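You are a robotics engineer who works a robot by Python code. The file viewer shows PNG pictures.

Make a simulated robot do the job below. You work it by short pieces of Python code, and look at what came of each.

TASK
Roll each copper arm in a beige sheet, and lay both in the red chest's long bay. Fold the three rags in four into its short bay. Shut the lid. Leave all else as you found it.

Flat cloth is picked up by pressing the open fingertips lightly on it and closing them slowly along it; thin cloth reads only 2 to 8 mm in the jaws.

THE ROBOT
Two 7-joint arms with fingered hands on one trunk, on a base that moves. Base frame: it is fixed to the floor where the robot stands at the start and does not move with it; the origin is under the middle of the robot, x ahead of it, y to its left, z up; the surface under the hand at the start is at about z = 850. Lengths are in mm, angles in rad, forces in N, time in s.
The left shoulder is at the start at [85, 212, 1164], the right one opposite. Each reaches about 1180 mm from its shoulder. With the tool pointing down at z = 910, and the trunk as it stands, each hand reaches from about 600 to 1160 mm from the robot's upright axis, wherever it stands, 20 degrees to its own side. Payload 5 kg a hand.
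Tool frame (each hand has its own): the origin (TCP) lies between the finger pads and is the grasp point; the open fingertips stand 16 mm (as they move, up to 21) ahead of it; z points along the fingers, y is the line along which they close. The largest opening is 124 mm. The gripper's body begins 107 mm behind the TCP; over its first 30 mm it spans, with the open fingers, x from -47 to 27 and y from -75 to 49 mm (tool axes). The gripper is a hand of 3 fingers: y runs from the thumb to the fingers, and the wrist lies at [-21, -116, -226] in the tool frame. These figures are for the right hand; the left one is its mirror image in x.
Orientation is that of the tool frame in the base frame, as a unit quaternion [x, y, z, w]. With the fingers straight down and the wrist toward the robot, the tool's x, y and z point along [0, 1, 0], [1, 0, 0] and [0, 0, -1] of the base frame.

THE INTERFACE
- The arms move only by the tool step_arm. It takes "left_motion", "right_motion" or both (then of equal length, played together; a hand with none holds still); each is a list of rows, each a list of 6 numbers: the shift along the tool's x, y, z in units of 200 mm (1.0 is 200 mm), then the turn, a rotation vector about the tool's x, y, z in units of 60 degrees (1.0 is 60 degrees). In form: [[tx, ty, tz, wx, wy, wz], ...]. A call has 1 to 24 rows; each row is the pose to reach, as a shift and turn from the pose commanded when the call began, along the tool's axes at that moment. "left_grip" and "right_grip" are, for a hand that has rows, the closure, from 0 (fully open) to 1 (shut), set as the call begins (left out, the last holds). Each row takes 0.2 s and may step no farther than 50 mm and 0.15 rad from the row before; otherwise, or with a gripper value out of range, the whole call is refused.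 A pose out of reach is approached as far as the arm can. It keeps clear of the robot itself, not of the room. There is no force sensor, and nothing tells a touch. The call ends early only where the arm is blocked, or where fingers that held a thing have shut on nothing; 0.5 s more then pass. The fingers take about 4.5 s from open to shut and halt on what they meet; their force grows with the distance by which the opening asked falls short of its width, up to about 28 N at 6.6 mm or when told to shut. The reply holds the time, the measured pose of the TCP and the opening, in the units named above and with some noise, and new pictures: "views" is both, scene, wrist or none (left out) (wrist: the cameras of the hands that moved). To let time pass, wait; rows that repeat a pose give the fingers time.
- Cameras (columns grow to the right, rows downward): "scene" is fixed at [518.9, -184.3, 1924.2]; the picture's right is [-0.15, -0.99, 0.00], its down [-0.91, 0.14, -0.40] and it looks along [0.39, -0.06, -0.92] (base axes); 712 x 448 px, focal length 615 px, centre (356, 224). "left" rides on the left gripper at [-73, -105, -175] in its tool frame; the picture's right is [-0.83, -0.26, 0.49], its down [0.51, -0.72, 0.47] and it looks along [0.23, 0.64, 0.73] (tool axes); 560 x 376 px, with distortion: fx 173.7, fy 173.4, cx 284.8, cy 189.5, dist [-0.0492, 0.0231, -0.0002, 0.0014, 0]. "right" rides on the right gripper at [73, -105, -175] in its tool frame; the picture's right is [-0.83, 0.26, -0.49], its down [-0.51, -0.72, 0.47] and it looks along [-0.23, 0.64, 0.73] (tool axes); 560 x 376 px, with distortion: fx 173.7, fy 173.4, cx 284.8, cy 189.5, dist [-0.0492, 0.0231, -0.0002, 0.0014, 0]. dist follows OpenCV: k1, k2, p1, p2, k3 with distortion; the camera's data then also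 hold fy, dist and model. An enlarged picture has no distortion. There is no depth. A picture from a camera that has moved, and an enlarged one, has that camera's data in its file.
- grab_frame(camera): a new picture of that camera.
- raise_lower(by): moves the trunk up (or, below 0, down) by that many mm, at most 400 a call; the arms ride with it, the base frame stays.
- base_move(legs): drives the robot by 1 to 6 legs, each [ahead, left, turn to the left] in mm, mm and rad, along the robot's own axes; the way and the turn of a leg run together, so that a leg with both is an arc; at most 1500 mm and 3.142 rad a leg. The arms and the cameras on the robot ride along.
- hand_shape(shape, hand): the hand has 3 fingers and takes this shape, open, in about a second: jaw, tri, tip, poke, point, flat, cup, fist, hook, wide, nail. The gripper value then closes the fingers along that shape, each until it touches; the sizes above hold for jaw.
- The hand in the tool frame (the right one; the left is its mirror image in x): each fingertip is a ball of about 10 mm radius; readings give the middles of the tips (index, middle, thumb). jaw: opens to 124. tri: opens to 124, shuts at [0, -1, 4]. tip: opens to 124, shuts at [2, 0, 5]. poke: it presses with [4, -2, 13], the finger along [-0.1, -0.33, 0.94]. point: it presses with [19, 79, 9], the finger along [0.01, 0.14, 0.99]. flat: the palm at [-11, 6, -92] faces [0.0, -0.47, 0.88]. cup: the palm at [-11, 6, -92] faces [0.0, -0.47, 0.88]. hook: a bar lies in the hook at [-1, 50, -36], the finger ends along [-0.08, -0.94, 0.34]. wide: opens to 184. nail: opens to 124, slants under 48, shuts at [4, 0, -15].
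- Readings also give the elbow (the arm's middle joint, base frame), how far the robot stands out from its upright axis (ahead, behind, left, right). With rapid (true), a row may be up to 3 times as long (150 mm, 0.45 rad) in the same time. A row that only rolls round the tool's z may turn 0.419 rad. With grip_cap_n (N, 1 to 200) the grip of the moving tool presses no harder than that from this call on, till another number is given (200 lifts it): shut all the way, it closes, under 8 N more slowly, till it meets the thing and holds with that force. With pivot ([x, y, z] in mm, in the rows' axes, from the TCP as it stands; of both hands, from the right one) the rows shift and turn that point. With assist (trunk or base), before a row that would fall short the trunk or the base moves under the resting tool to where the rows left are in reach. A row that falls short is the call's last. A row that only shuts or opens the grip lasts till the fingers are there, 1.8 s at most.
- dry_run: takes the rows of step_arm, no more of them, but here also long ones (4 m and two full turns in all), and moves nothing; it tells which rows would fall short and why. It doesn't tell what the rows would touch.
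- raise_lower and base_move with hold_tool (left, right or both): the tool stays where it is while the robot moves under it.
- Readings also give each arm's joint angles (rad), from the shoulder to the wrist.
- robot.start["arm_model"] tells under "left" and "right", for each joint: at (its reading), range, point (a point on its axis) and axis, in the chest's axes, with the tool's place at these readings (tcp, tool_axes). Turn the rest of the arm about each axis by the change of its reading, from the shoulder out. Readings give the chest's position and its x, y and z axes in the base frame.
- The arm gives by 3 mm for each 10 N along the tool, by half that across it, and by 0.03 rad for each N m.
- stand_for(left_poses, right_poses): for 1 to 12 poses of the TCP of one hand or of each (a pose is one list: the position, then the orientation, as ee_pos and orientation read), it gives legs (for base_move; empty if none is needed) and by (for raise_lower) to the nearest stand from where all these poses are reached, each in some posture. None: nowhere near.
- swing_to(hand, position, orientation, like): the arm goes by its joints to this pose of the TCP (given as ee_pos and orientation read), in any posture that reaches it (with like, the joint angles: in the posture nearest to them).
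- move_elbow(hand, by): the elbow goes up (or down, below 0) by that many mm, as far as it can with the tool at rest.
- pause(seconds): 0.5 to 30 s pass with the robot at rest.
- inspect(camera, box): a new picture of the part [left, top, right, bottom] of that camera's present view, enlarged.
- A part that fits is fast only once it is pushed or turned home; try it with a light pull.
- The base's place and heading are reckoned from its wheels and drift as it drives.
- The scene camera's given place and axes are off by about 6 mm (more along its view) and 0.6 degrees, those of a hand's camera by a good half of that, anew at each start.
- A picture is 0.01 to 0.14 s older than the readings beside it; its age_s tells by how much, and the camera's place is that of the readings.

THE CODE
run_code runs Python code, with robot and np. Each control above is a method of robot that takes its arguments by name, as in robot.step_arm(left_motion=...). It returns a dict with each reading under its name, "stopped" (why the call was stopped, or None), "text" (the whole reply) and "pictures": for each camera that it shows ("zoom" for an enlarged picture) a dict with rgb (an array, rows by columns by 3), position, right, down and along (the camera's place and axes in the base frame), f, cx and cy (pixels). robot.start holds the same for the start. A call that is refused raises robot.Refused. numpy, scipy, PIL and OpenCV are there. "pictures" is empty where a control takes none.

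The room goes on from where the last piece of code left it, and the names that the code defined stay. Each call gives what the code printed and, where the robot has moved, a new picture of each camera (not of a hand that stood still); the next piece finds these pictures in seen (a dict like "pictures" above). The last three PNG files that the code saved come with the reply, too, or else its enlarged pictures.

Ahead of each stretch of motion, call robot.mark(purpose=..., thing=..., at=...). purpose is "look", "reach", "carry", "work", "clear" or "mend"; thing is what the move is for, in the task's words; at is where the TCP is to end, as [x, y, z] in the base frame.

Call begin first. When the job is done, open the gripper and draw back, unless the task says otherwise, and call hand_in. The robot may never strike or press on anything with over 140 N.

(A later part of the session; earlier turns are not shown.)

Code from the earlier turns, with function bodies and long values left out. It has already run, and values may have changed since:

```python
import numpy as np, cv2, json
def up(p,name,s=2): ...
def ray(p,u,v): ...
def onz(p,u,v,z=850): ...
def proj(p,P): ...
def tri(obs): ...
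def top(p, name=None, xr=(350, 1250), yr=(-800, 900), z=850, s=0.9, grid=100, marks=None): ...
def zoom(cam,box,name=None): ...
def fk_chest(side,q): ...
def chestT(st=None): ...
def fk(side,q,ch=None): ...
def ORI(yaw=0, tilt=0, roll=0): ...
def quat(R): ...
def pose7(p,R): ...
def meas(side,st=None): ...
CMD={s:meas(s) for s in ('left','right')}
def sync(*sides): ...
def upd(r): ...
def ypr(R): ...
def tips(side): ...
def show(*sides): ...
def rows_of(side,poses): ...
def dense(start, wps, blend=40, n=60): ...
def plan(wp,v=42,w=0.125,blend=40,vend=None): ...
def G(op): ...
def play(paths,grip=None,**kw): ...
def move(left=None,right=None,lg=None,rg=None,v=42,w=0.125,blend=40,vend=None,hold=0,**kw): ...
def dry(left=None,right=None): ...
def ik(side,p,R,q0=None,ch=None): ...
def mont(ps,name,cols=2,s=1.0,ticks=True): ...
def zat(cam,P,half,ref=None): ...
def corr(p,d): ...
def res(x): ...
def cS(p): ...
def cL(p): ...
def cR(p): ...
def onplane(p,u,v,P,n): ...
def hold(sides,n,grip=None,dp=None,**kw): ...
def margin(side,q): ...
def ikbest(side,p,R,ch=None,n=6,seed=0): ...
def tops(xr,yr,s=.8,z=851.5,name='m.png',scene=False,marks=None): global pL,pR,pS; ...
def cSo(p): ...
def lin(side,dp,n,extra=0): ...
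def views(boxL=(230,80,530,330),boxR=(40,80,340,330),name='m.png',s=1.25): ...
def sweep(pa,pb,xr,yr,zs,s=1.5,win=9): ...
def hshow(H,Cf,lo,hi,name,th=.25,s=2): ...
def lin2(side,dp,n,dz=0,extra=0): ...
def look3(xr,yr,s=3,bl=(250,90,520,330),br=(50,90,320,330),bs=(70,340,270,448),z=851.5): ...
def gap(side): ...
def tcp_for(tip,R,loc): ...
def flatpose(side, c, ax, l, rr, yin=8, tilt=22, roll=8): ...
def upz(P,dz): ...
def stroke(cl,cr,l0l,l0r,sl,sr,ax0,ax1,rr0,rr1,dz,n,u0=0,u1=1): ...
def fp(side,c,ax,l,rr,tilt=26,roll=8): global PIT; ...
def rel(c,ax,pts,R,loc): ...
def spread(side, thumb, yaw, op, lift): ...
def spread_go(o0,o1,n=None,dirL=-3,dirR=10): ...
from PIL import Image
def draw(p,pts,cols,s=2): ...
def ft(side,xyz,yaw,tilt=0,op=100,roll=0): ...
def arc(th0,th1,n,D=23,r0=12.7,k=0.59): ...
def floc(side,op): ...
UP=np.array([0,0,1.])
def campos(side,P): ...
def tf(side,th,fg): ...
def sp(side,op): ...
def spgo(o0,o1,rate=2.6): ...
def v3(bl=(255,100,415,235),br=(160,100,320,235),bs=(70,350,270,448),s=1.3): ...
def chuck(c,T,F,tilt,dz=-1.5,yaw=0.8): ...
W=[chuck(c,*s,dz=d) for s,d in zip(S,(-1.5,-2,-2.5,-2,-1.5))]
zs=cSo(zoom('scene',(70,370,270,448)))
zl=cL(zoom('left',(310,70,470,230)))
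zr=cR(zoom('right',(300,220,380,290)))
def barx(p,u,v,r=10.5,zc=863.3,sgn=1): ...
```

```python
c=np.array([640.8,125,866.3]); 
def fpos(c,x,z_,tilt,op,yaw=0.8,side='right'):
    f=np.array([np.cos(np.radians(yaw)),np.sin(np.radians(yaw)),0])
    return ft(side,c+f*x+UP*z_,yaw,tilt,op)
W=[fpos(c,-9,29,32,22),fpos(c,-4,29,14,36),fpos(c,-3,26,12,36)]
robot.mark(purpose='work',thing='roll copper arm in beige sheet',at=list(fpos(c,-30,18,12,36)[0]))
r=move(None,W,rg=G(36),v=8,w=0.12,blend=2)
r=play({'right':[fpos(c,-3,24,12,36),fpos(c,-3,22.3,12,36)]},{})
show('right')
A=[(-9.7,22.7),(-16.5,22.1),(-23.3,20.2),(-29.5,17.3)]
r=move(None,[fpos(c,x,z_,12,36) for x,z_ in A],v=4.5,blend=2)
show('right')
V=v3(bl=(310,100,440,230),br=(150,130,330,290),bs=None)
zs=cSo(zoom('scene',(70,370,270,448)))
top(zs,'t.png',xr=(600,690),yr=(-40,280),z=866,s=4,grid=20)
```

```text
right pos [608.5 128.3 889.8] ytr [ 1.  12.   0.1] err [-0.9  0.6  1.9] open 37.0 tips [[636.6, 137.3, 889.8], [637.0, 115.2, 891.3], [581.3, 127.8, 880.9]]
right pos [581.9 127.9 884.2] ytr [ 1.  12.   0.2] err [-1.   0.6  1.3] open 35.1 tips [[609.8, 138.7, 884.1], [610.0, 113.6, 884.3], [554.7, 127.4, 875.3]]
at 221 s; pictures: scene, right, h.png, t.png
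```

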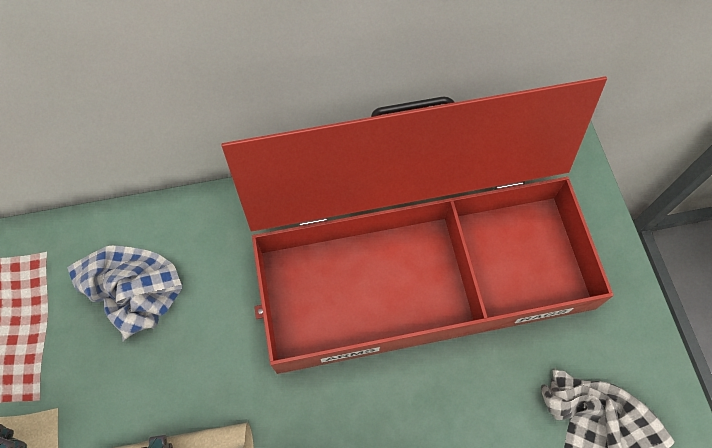

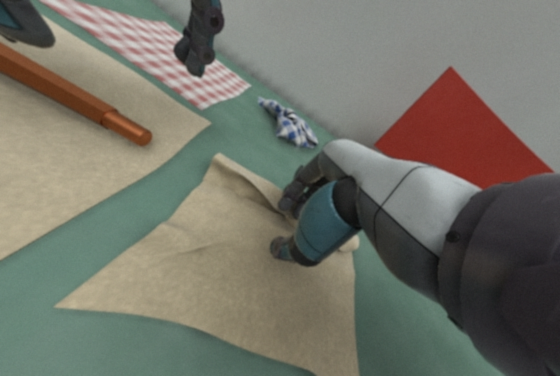

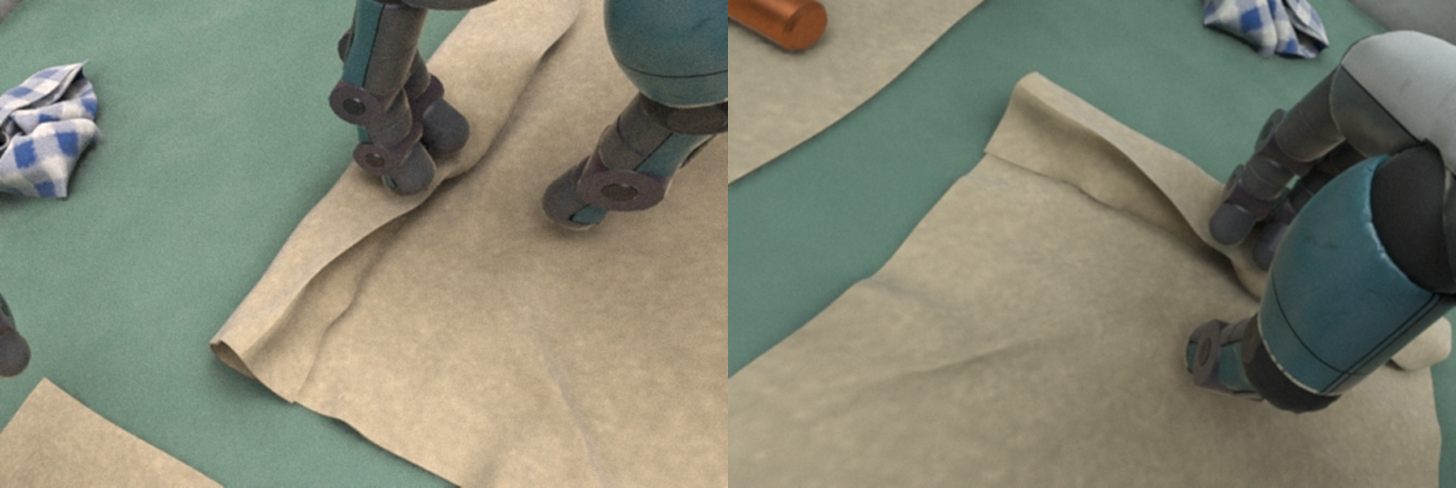

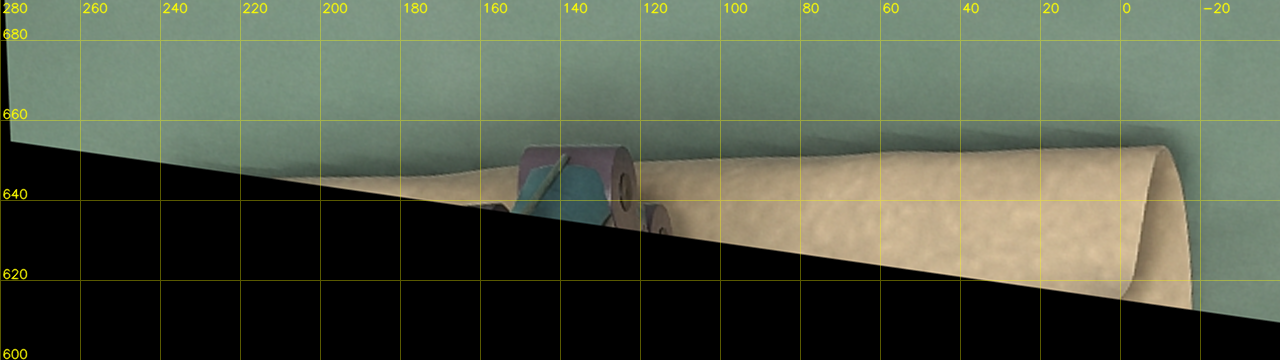

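```python
c=np.array([627.5,130,866.3])
robot.mark(purpose='work',thing='roll copper arm in beige sheet',at=list(fpos(c,-56,18,-2,84)[0]))
p,R=CMD['right']
W=[(p+np.array([0,0,14]),R),(fpos(c,25,36,4,60)[0],ORI(0.8,4)),fpos(c,38,28,-2,84),fpos(c,37,1.5,-2,84)]
r=move(None,W,rg=G(84),v=9,w=0.1,blend=8)
show('right')
A=[(25.5,1),(17,8.4),(6.5,13.2),(-4.3,20.5),(-14,24.5)]
r=move(None,[fpos(c,x,z_,-2,84) for x,z_ in A],v=6,blend=2)
show('right')
V=v3(bl=(310,100,440,230),br=(150,130,330,290),bs=None)
zl=cL(zoom('left',(310,70,560,300)))
top(zl,'t2.png',xr=(420,670),yr=(-40,280),z=853,s=3,grid=20)
```

```text
right pos [612.1 133.6 875.9] ytr [ 1.  -2.1  0. ] err [-0.7  1.   0.4] open 83.7 tips [[662.9, 143.3, 867.1], [664.3, 119.5, 868.0], [560.1, 132.0, 875.2]]
right pos [561.  132.5 899.4] ytr [ 1.  -2.1  0.2] err [-0.8  0.6  0.9] open 85.1 tips [[611.6, 142.8, 891.0], [614.8, 118.1, 891.3], [508.0, 130.5, 898.3]]
at 226 s; pictures: scene, right, h.png, t2.png
```

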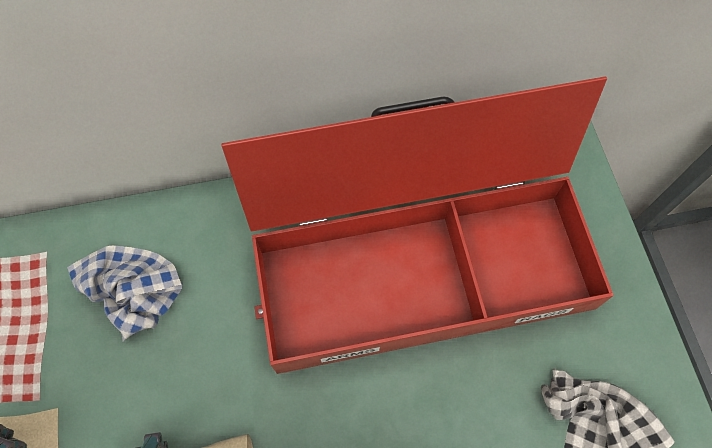

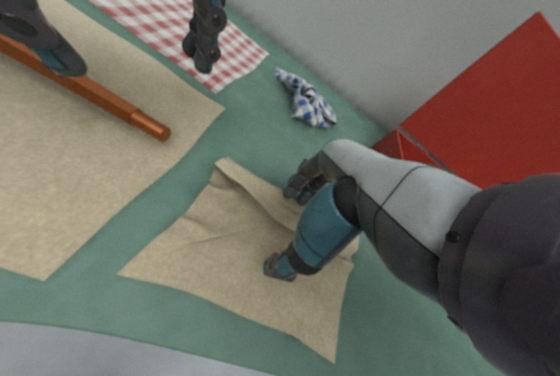

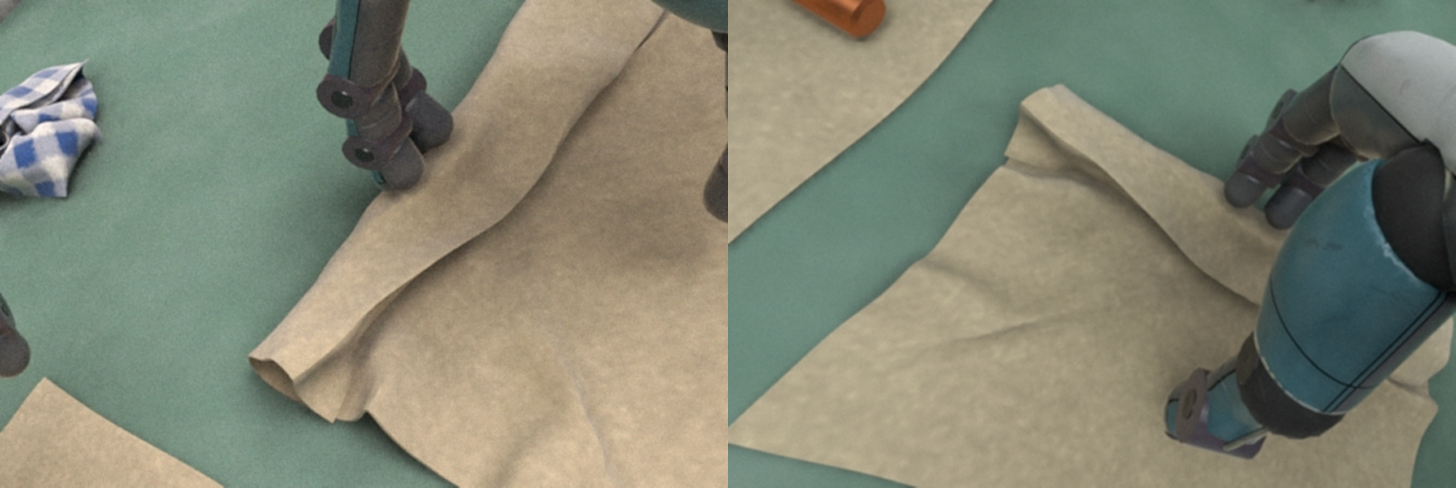

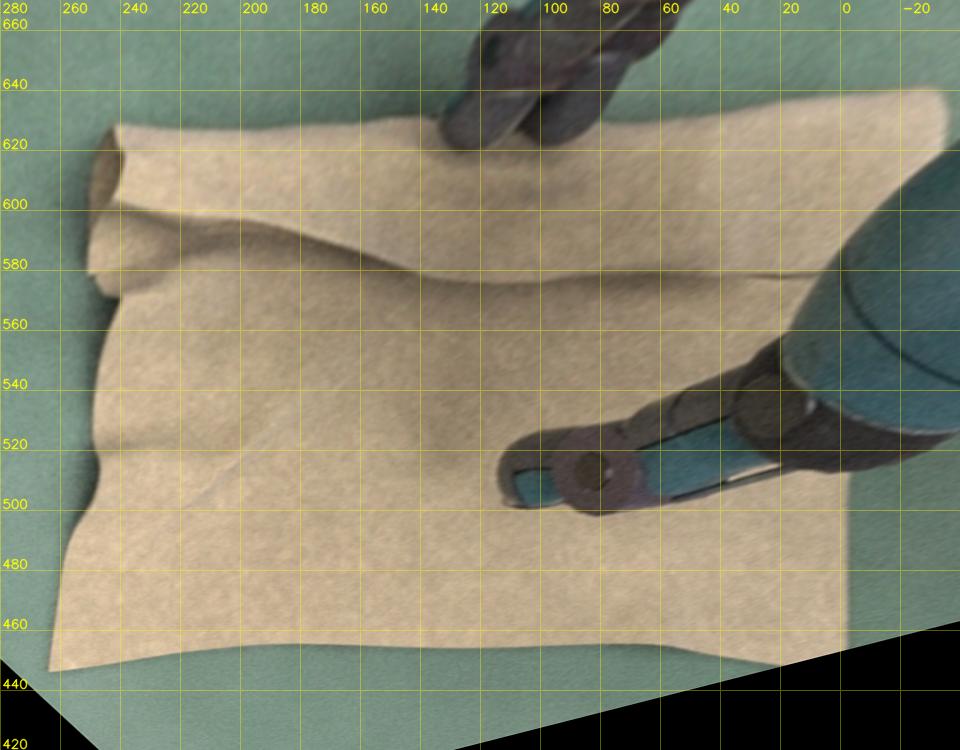

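```python
c=np.array([601,130,867.8])
robot.mark(purpose='work',thing='roll copper arm in beige sheet',at=list(fpos(c,-30,17,-2,84)[0]))
A=[(6,26),(-1,25.5),(-3,22.5),(-9.7,22.7),(-16.5,22.1),(-23.3,20.2),(-29.5,17.3)]
r=move(None,[fpos(c,x,z_,-2,84) for x,z_ in A],v=5,blend=1)
show('right')
V=v3(bl=(310,100,440,230),br=(150,130,330,290),bs=None)
zl=cL(zoom('left',(310,70,560,300)))
top(zl,'t2.png',xr=(420,670),yr=(-40,280),z=853,s=3,grid=20)
```

```text
right pos [518.8 132.3 893.7] ytr [ 1.  -2.1  0.2] err [-1.   0.7  0.9] open 84.8 tips [[570.9, 143.1, 885.3], [571.1, 117.4, 886.1], [465.8, 130.3, 892.6]]
at 229 s; pictures: scene, right, h.png, t2.png
```

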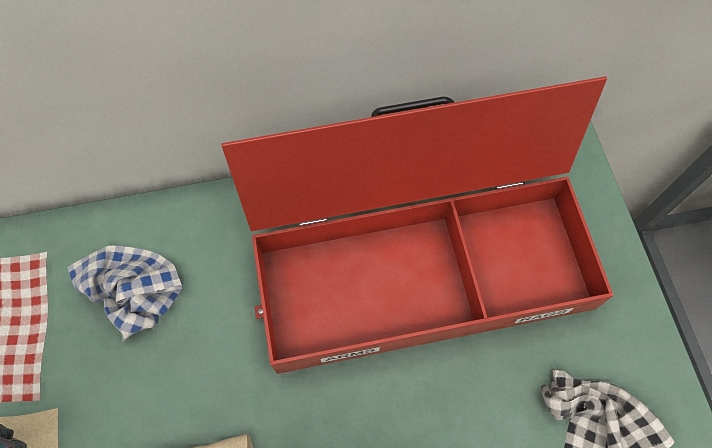

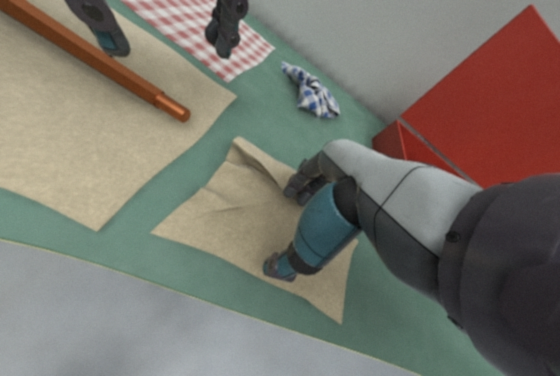

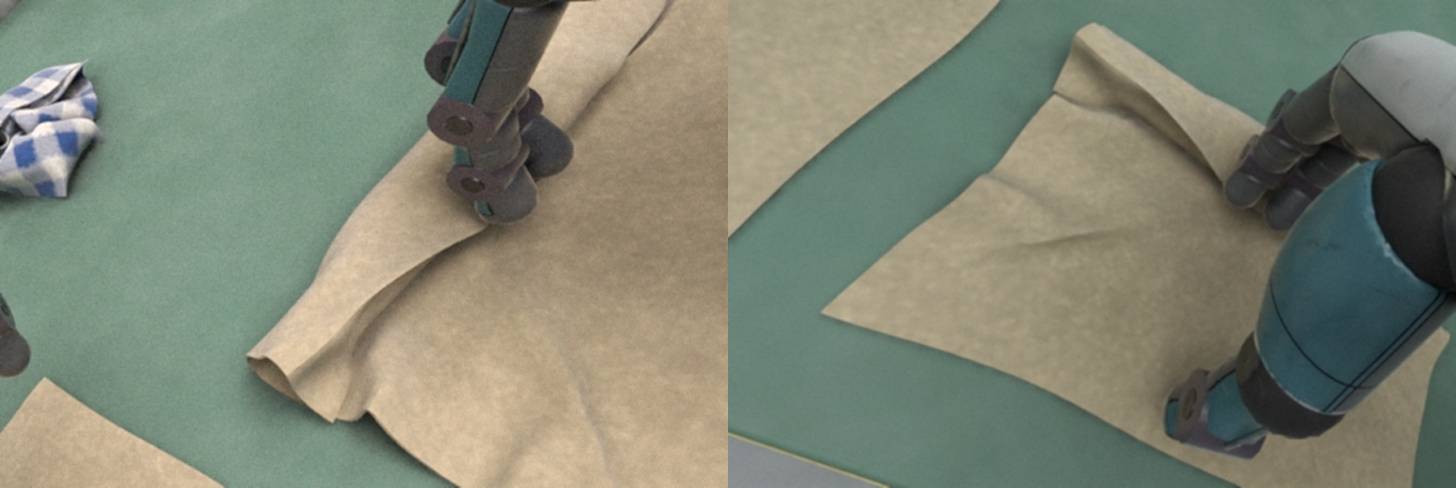

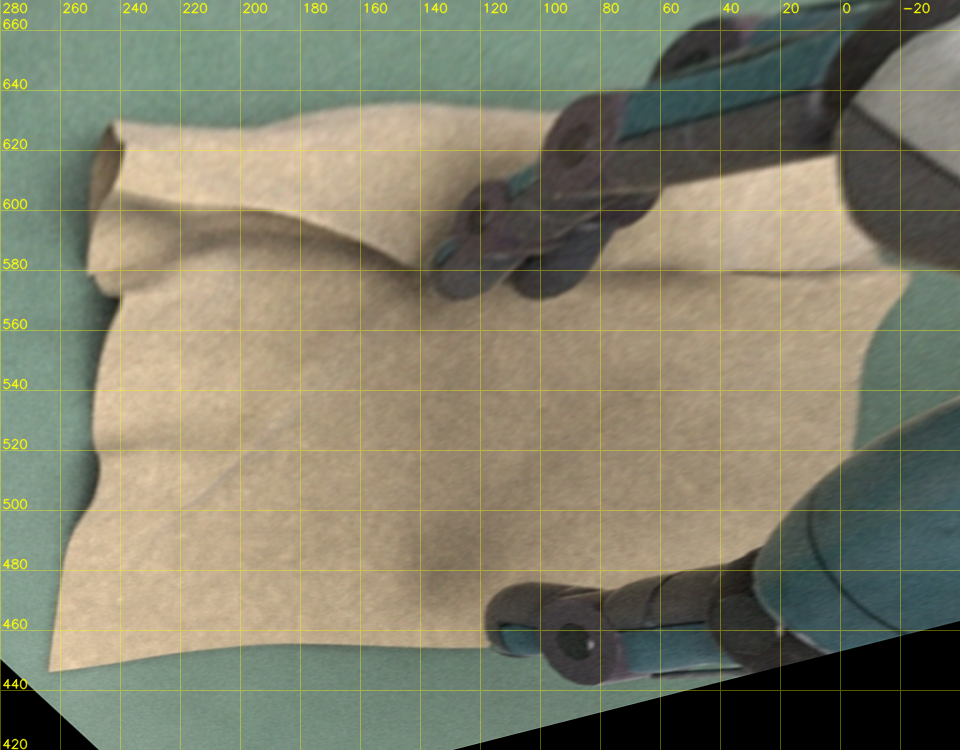

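```python
c=np.array([690,130,866.3])
robot.mark(purpose='work',thing='roll copper arm in beige sheet',at=list(fpos(c,-23.5,8,0,84)[0]))
W=[ft('right',(566,129,880),0.8,-1,84),ft('right',(570,129,874.5),0.8,0,84),fpos(c,-23.5,8,0,84)]
r=move(None,W,v=14,blend=3,vend=6)
show('right')
V=v3(bl=(280,100,440,230),br=(150,130,330,290),bs=None)
zs=cSo(zoom('scene',(70,360,270,448)))
top(zs,'t.png',xr=(620,740),yr=(-40,280),z=866,s=4,grid=20)
```

```text
right pos [613.8 132.7 881.6] ytr [1. 0. 0.] err [-0.8  1.   1.4] open 83.7 tips [[665.8, 142.4, 875.5], [666.9, 119.0, 875.4], [560.8, 130.7, 878.5]]
at 231 s; pictures: scene, right, h.png, t.png
```

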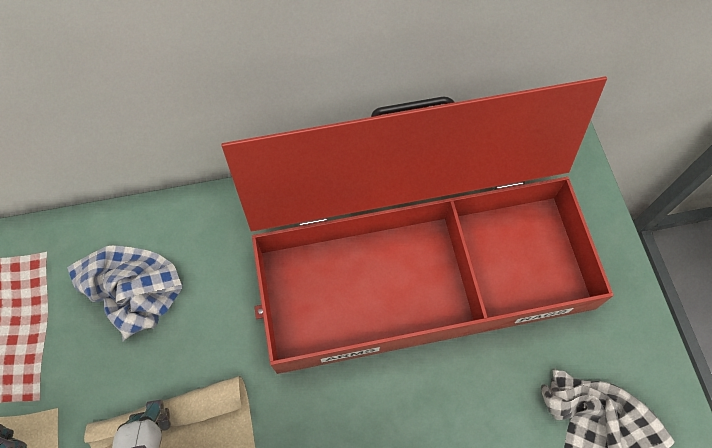

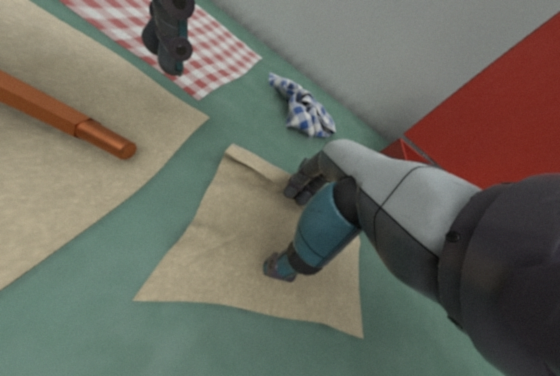

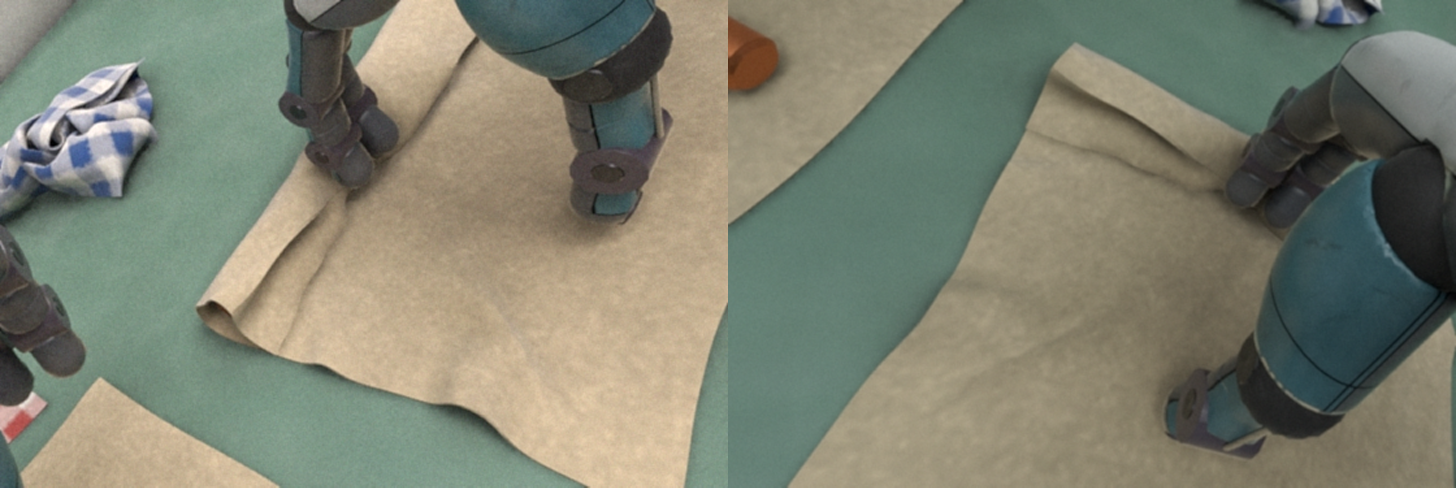

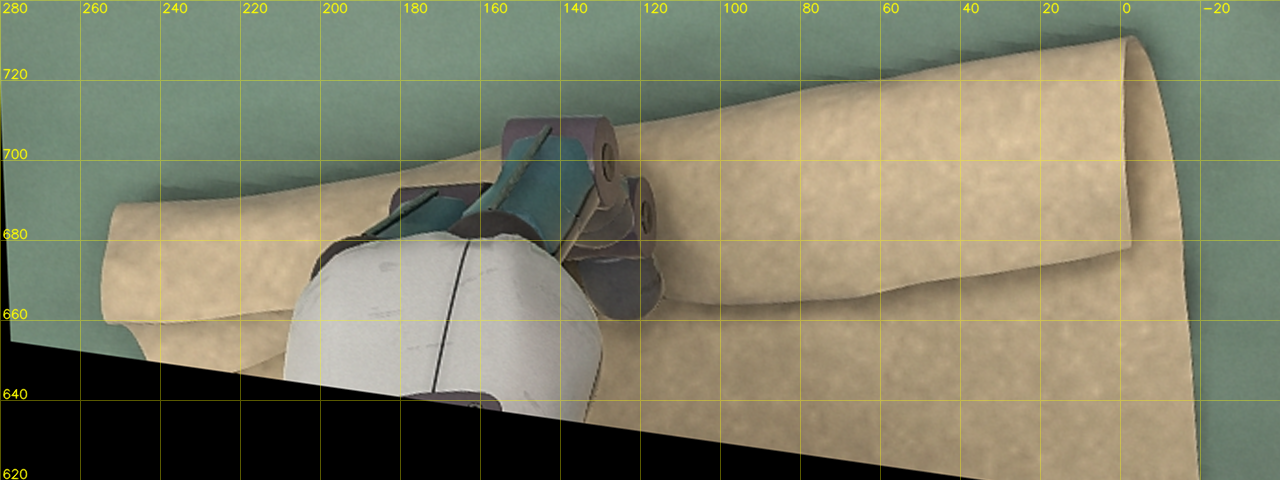

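```python
tops((480,740),(-40,280),s=2.2,z=853)
V=v3(bl=(315,160,385,220),br=(215,140,300,210),bs=None)
```

```text
at 231 s; pictures: m.png, h.png
```

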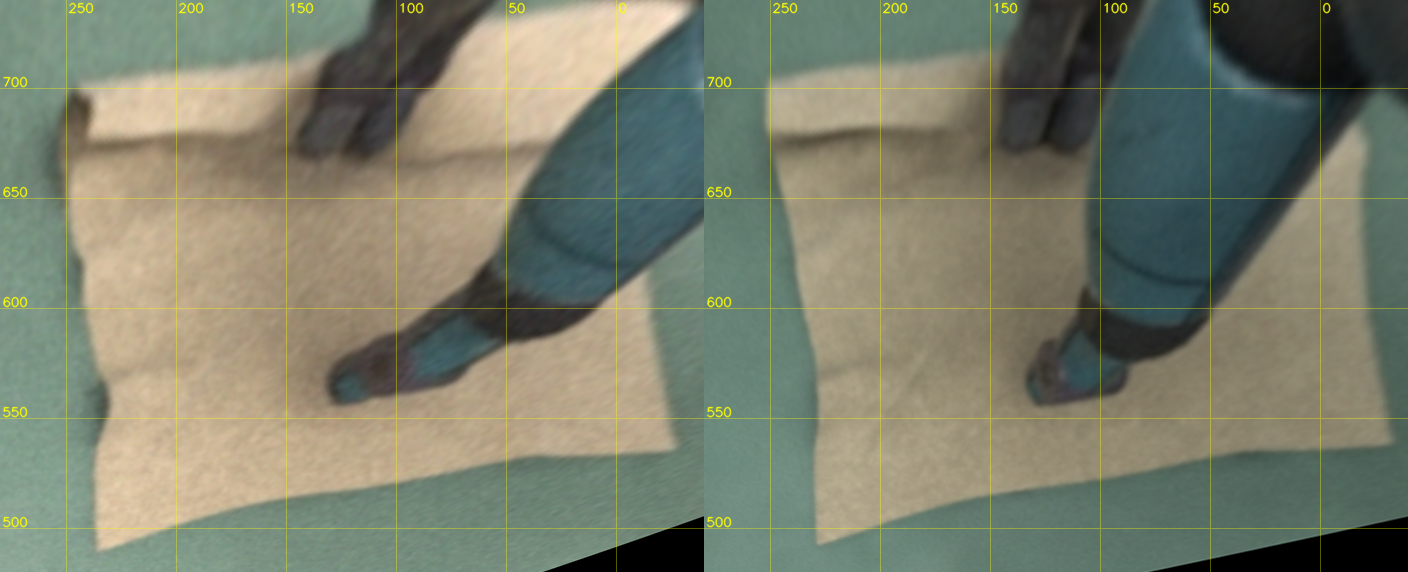

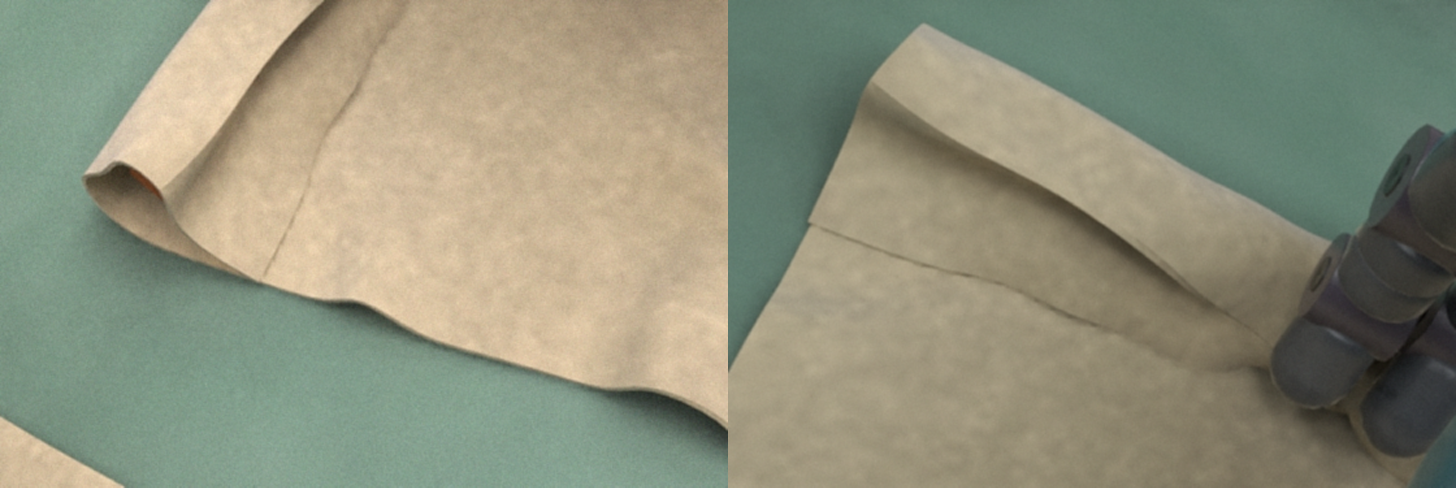

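```python
def hexpath(x0=-3,phis=np.arange(0,121,10),psi=lambda ph:min(0.5*ph,36),a=11.5,rb=10.7,off=12.0):
    "no-slip path of a ball on a hex rolling toward -x; returns (x,z,psi) rel. to the first centre"
    side=2*a*np.tan(np.pi/6); out=[]
    al=0.0; s=x0; k=0; onv=False; prev=0
    def state(tot):
        # tot: accumulated (phi+psi) in rad
        s=x0; k=0; al=0.0
        while True:
            rem=(side/2-s)/rb
            if tot<=rem: return k,s+tot*rb,0.0
            tot-=rem
            if tot<=np.pi/3: return k,side/2,tot
            tot-=np.pi/3; k+=1; s=-side/2
    for ph in phis:
        k,s,v=state(np.radians(ph+psi(ph)))
        A_=k*np.pi/3   # face k normal, turned toward +x
        n=np.array([np.sin(A_),np.cos(A_)]); t=np.array([np.cos(A_),-np.sin(A_)])
        b=n*a+t*s+off*np.array([np.sin(A_+v),np.cos(A_+v)])
        f=np.radians(ph); Rm=np.array([[np.cos(f),-np.sin(f)],[np.sin(f),np.cos(f)]])
        m=int(min(ph,1e9)//60); g=np.radians(ph-60*m)
        cen=np.array([-side*m-side/2,-a])+np.array([[np.cos(g),-np.sin(g)],[np.sin(g),np.cos(g)]])@np.array([side/2,a])
        q=cen+Rm@b; out.append((q[0],q[1],psi(ph)))
    return out
H=hexpath(); print(np.round(H,1))
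c=np.array([686.7,150,866.3]); Y=9
robot.mark(purpose='work',thing='roll copper arm in beige sheet',at=list(fpos(c,-48,11,-26,84,Y)[0]))
p,R=CMD['right']
W=[(p+np.array([-3,0,10]),R),fpos(c,-18,30,6,84,7),fpos(c,-3,31,10,84,Y),fpos(c,-3,22,10,84,Y)]
r=move(None,W,v=8,w=0.1,blend=4,vend=4)
show('right')
```

```text
[[ -3.   23.5   0. ]
 [ -6.4  24.1   5. ]
 [ -9.9  24.6  10. ]
 [-13.7  24.8  15. ]
 [-17.5  24.9  20. ]
 [-21.1  24.2  25. ]
 [-24.3  22.7  30. ]
 [-27.3  22.6  35. ]
 [-31.1  21.7  36. ]
 [-35.1  20.2  36. ]
 [-38.9  18.2  36. ]
 [-42.6  15.9  36. ]
 [-46.1  13.2  36. ]]
right pos [631.  144.5 887.4] ytr [9.1 9.9 0.1] err [-0.8  0.4  2.3] open 84.0 tips [[681.1, 161.5, 890.4], [684.2, 137.0, 890.3], [580.1, 135.3, 875.3]]
at 233 s; pictures: scene, right
```

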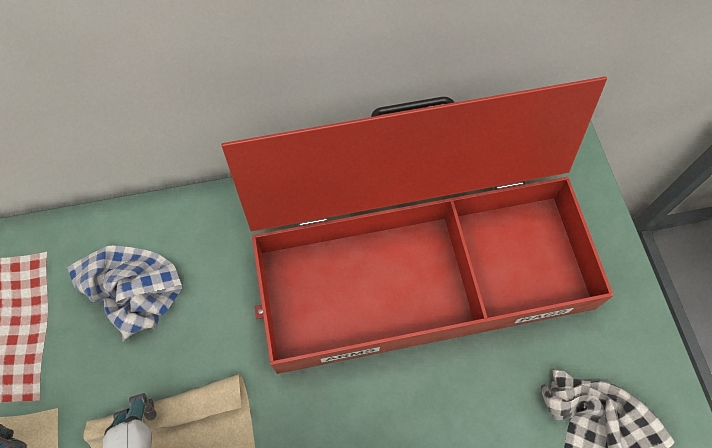

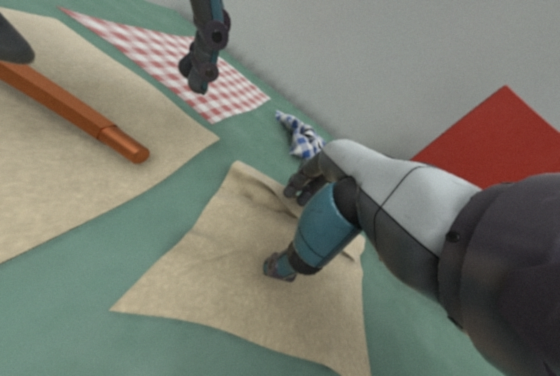

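```python
def rollpath(c,Y,dz=-1.7,H=H,side='right',t0=10):
    return [fpos(c,x,z_+dz,t0-ps,84,Y,side) for x,z_,ps in H[1:]]
W=rollpath(c,Y)
d=robot.dry_run if False else None
r=play({'right':W},{})
show('right'); print(r['stopped'])
V=v3(bl=(290,100,440,230),br=(150,130,330,290),bs=None)
zs=cSo(zoom('scene',(70,360,270,448)))
top(zs,'t.png',xr=(620,740),yr=(-40,280),z=866,s=4,grid=20)
tops((480,740),(-40,280),s=2.2,z=853)
```

```text
right pos [595.5 139.3 906.5] ytr [  9.1 -26.   -0. ] err [-1.7  0.7  0.7] open 84.0 tips [[637.5, 155.0, 878.3], [640.8, 131.0, 879.1], [547.3, 130.5, 927.0]]
None
at 235 s; pictures: scene, right, h.png, t.png, m.png
```

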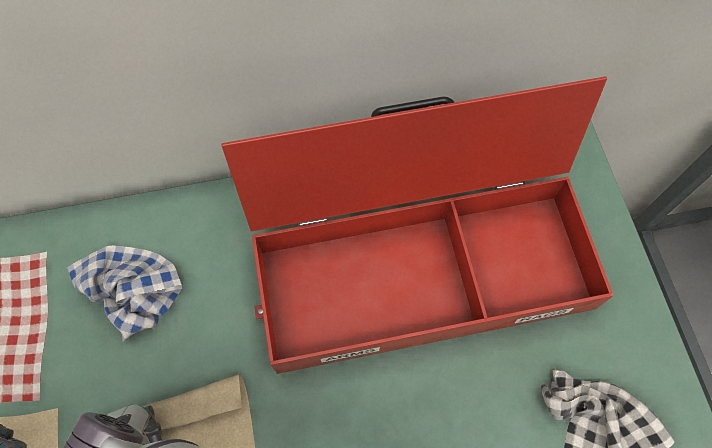

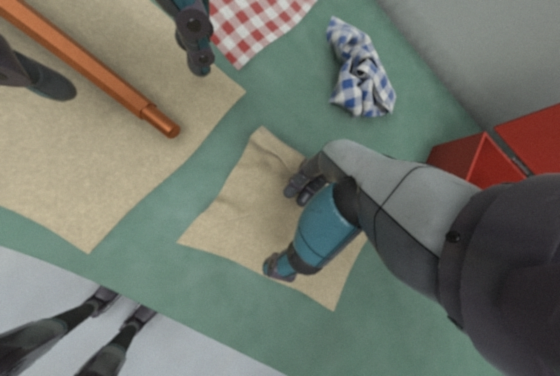

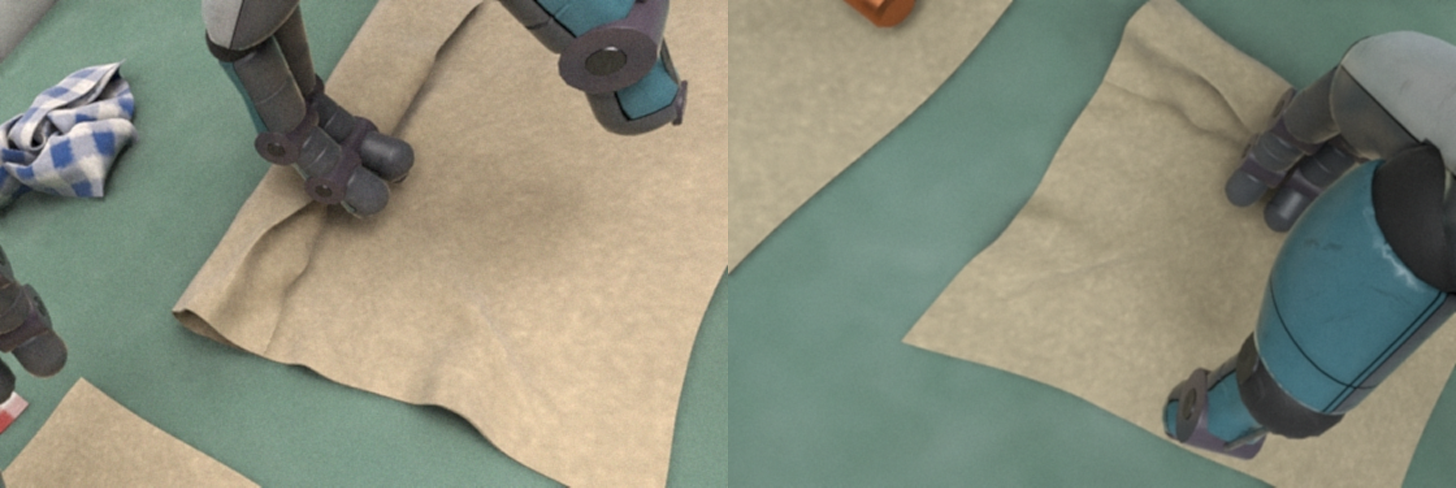

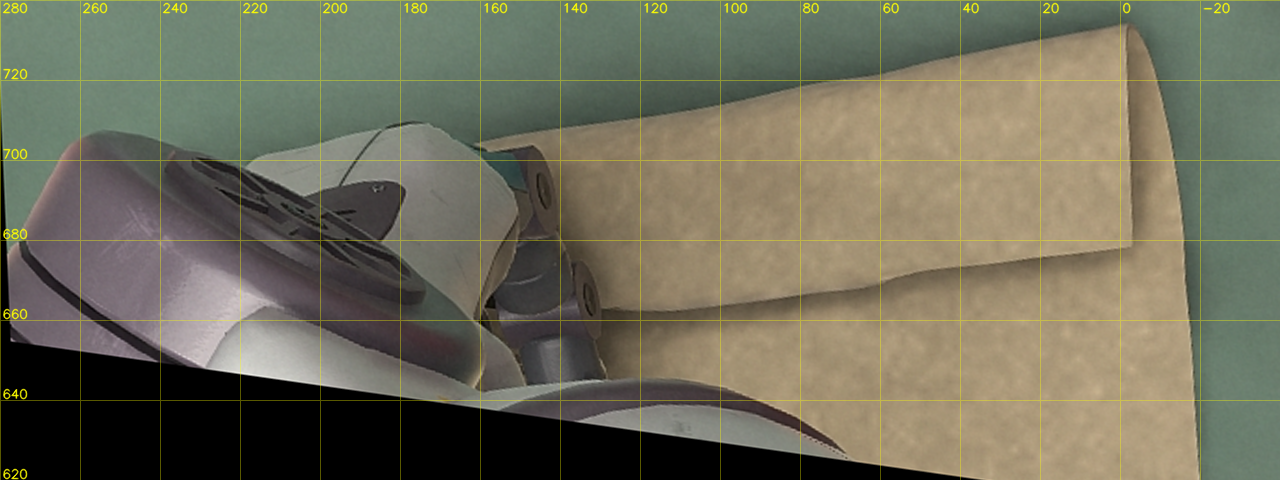

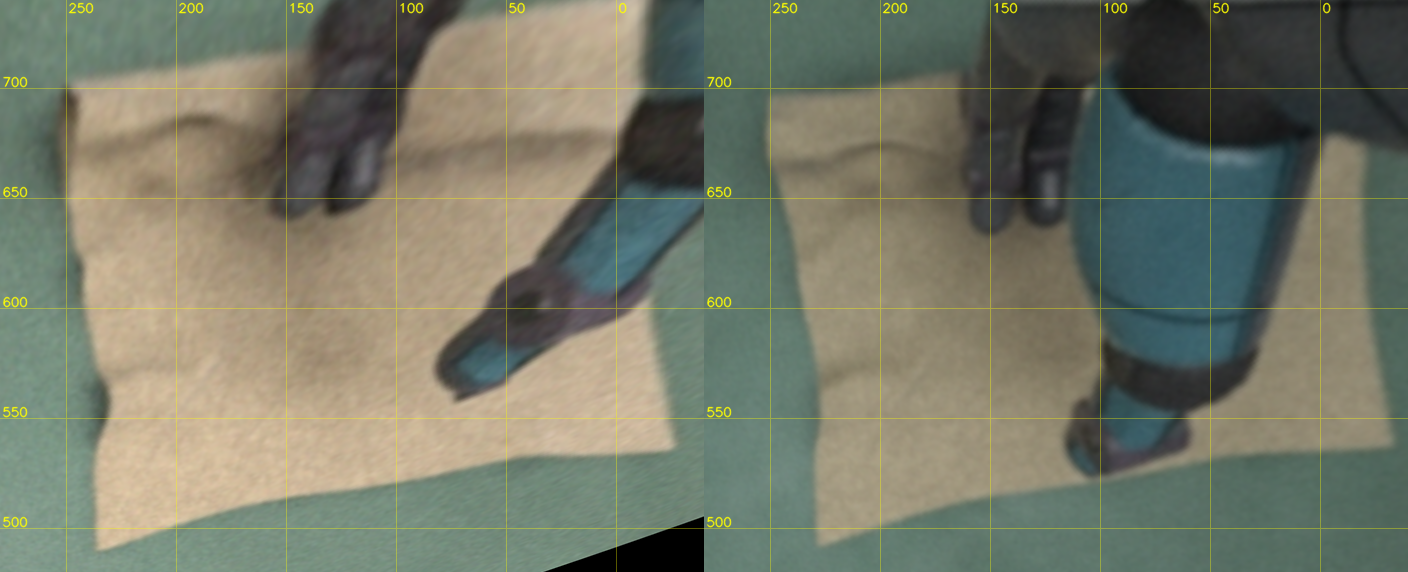

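```python
c=np.array([686.7,150,866.3]); Y=9
p,R=CMD['right']
W=[(p+np.array([0,0,12]),R),fpos(c,-22,33,-5,84,Y),fpos(c,-1,32,10,84,Y),fpos(c,-1,20.5,10,84,Y)]
r=move(None,W,v=10,w=0.13,blend=4,vend=4)
show('right')
H2=hexpath(x0=-1)
W=[fpos(c,x,min(z_-3,20.8),10-ps,84,Y) for x,z_,ps in H2[1:]]
r=play({'right':W[:3]},{}); show('right')
r=play({'right':W[3:6]},{}); show('right')
V=v3(bl=(290,100,440,230),br=(150,130,330,290),bs=None)
zs=cSo(zoom('scene',(70,360,270,448)))
top(zs,'t.png',xr=(620,740),yr=(-40,280),z=866,s=4,grid=20)
tops((480,740),(-40,280),s=2.2,z=853)
```

```text
right pos [633.3 146.3 887.3] ytr [ 9.2 10.5  0.2] err [-0.5  1.9  3.7] open 84.0 tips [[683.3, 163.4, 890.8], [686.4, 139.4, 891.0], [582.6, 136.9, 874.7]]
right pos [624.1 144.2 899.6] ytr [ 9.4 -4.3  0. ] err [0.1 1.3 2.1] open 84.0 tips [[674.6, 161.2, 888.7], [676.2, 138.1, 889.3], [571.9, 134.5, 900.5]]
right pos [617.8 142.  910.7] ytr [  9.2 -20.    0.4] err [-0.4  0.   0.9] open 84.5 tips [[660.5, 157.9, 888.1], [666.4, 134.7, 887.8], [567.8, 132.6, 926.0]]
at 240 s; pictures: scene, right, h.png, t.png, m.png
```

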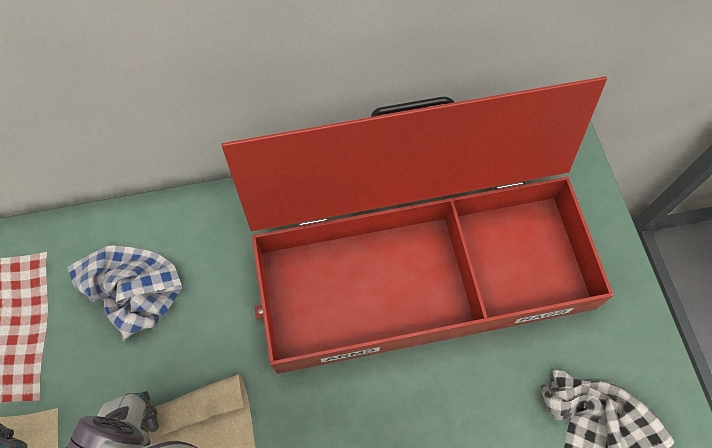

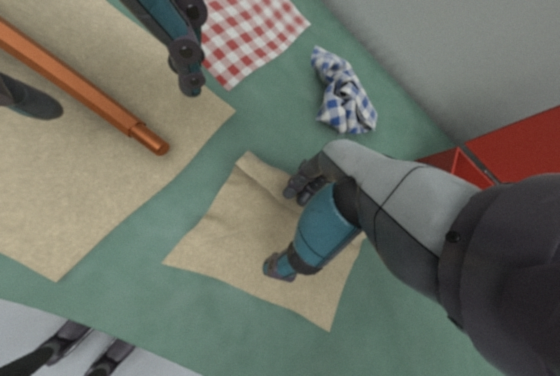

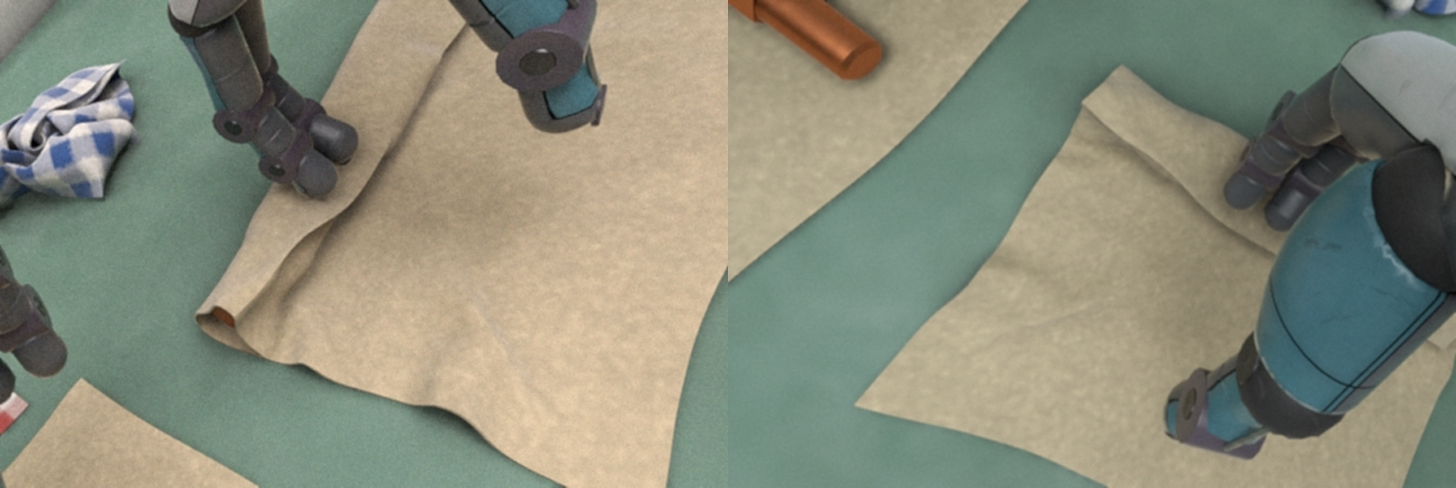

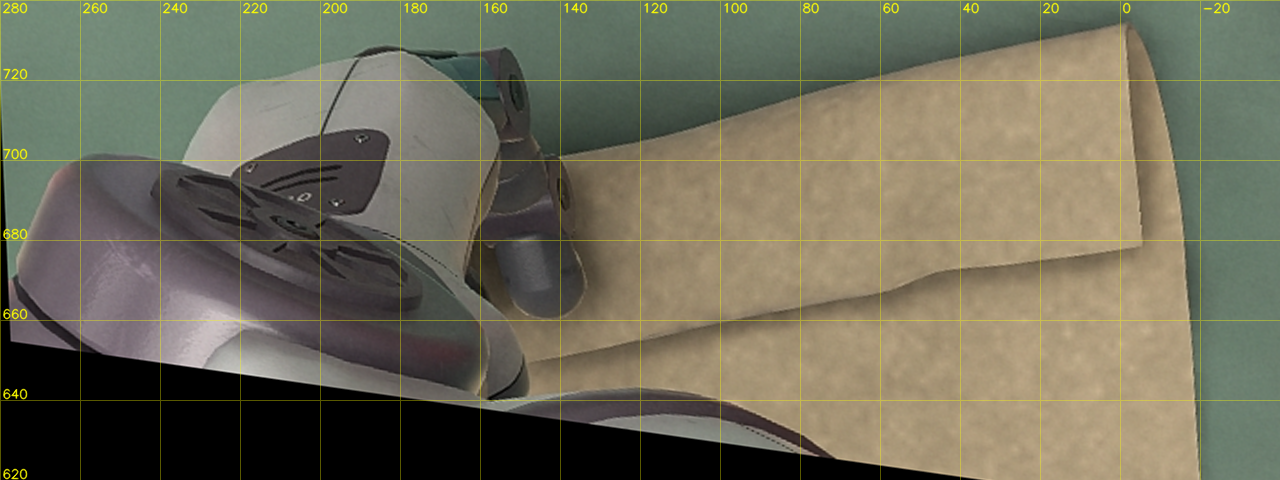

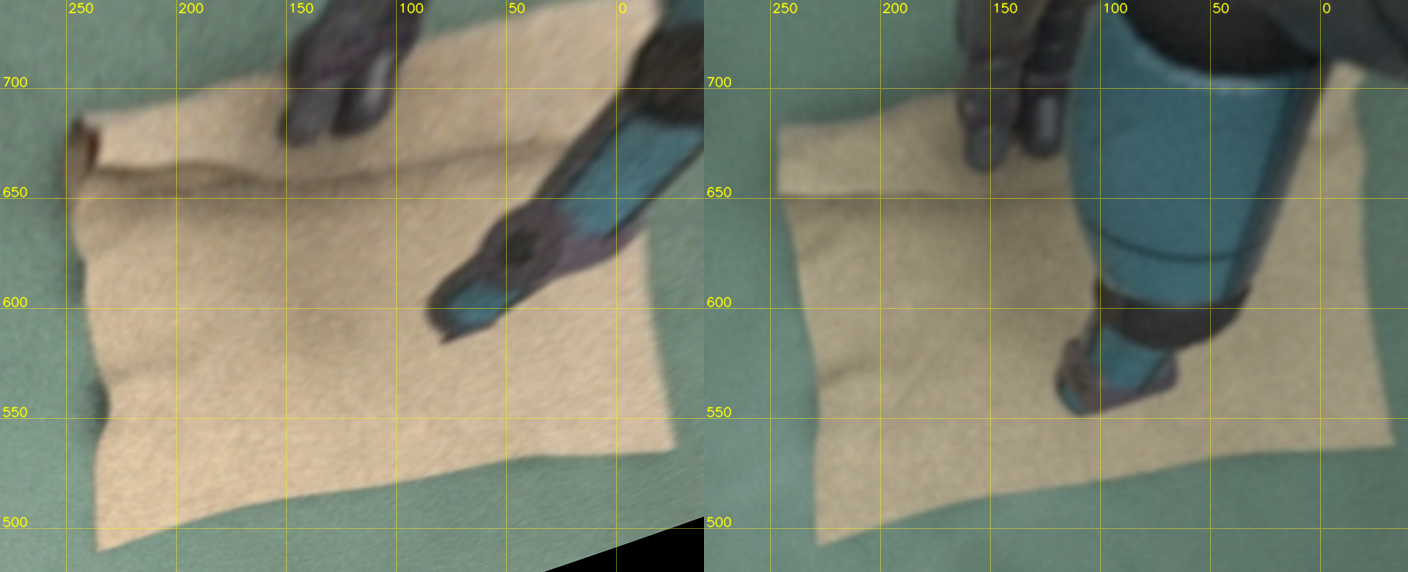

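```python
Y=13
cl=np.array([670.4,200,865.0]); cr=np.array([702.8,60,867.0])
def fp2(side,c,x,z_,Y,tilt=0,op=84,yin=8):
    f=np.array([np.cos(np.radians(Y)),np.sin(np.radians(Y)),0])
    return ft(side,c+f*x+UP*z_,Y+(-yin if side=='left' else yin),tilt,op)
p,R=CMD['right']; pl_,Rl_=CMD['left']
Rr=[(p+np.array([0,-3,16]),R),fp2('right',cr,0,42,Y),fp2('right',cr,1.5,38,Y),fp2('right',cr,1.8,33,Y)]
L=[(pl_+np.array([0,-10,0]),Rl_),(fp2('left',cl,0,60,Y)[0]+np.array([0,70,0]),ORI(-8,2)),fp2('left',cl,1.5,45,Y),fp2('left',cl,1.8,33,Y)]
print(campos('left',L[-1]),campos('right',Rr[-1]))
robot.mark(purpose='reach',thing='copper arm in beige sheet',at=list(Rr[-1][0]))
r=move(L,Rr,v=22,blend=15,vend=8)
show()
V=v3(bl=(255,100,415,235),br=(160,100,320,235),bs=None)
zs=cSo(zoom('scene',(70,360,270,448)))
top(zs,'t.png',xr=(620,740),yr=(-40,280),z=866,s=4,grid=20)
```

```text
[ 528.417  108.911 1081.548] [ 534.785   74.894 1083.548]
left pos [621.  191.2 904.4] ytr [ 4.9  0.1 -0.2] err [ 0.1 -0.5  0.5] open 85.3 tips [[673.3, 187.0, 898.7], [671.8, 212.2, 899.4], [568.3, 186.1, 902.2]]
right pos [654.5  45.7 906.6] ytr [21.2 -0.3  0. ] err [-0.6  1.3  0.7] open 85.1 tips [[698.9, 72.7, 899.6], [708.2, 50.3, 900.9], [605.5, 25.5, 903.9]]
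at 242 s; pictures: scene, right, left, h.png, t.png
```

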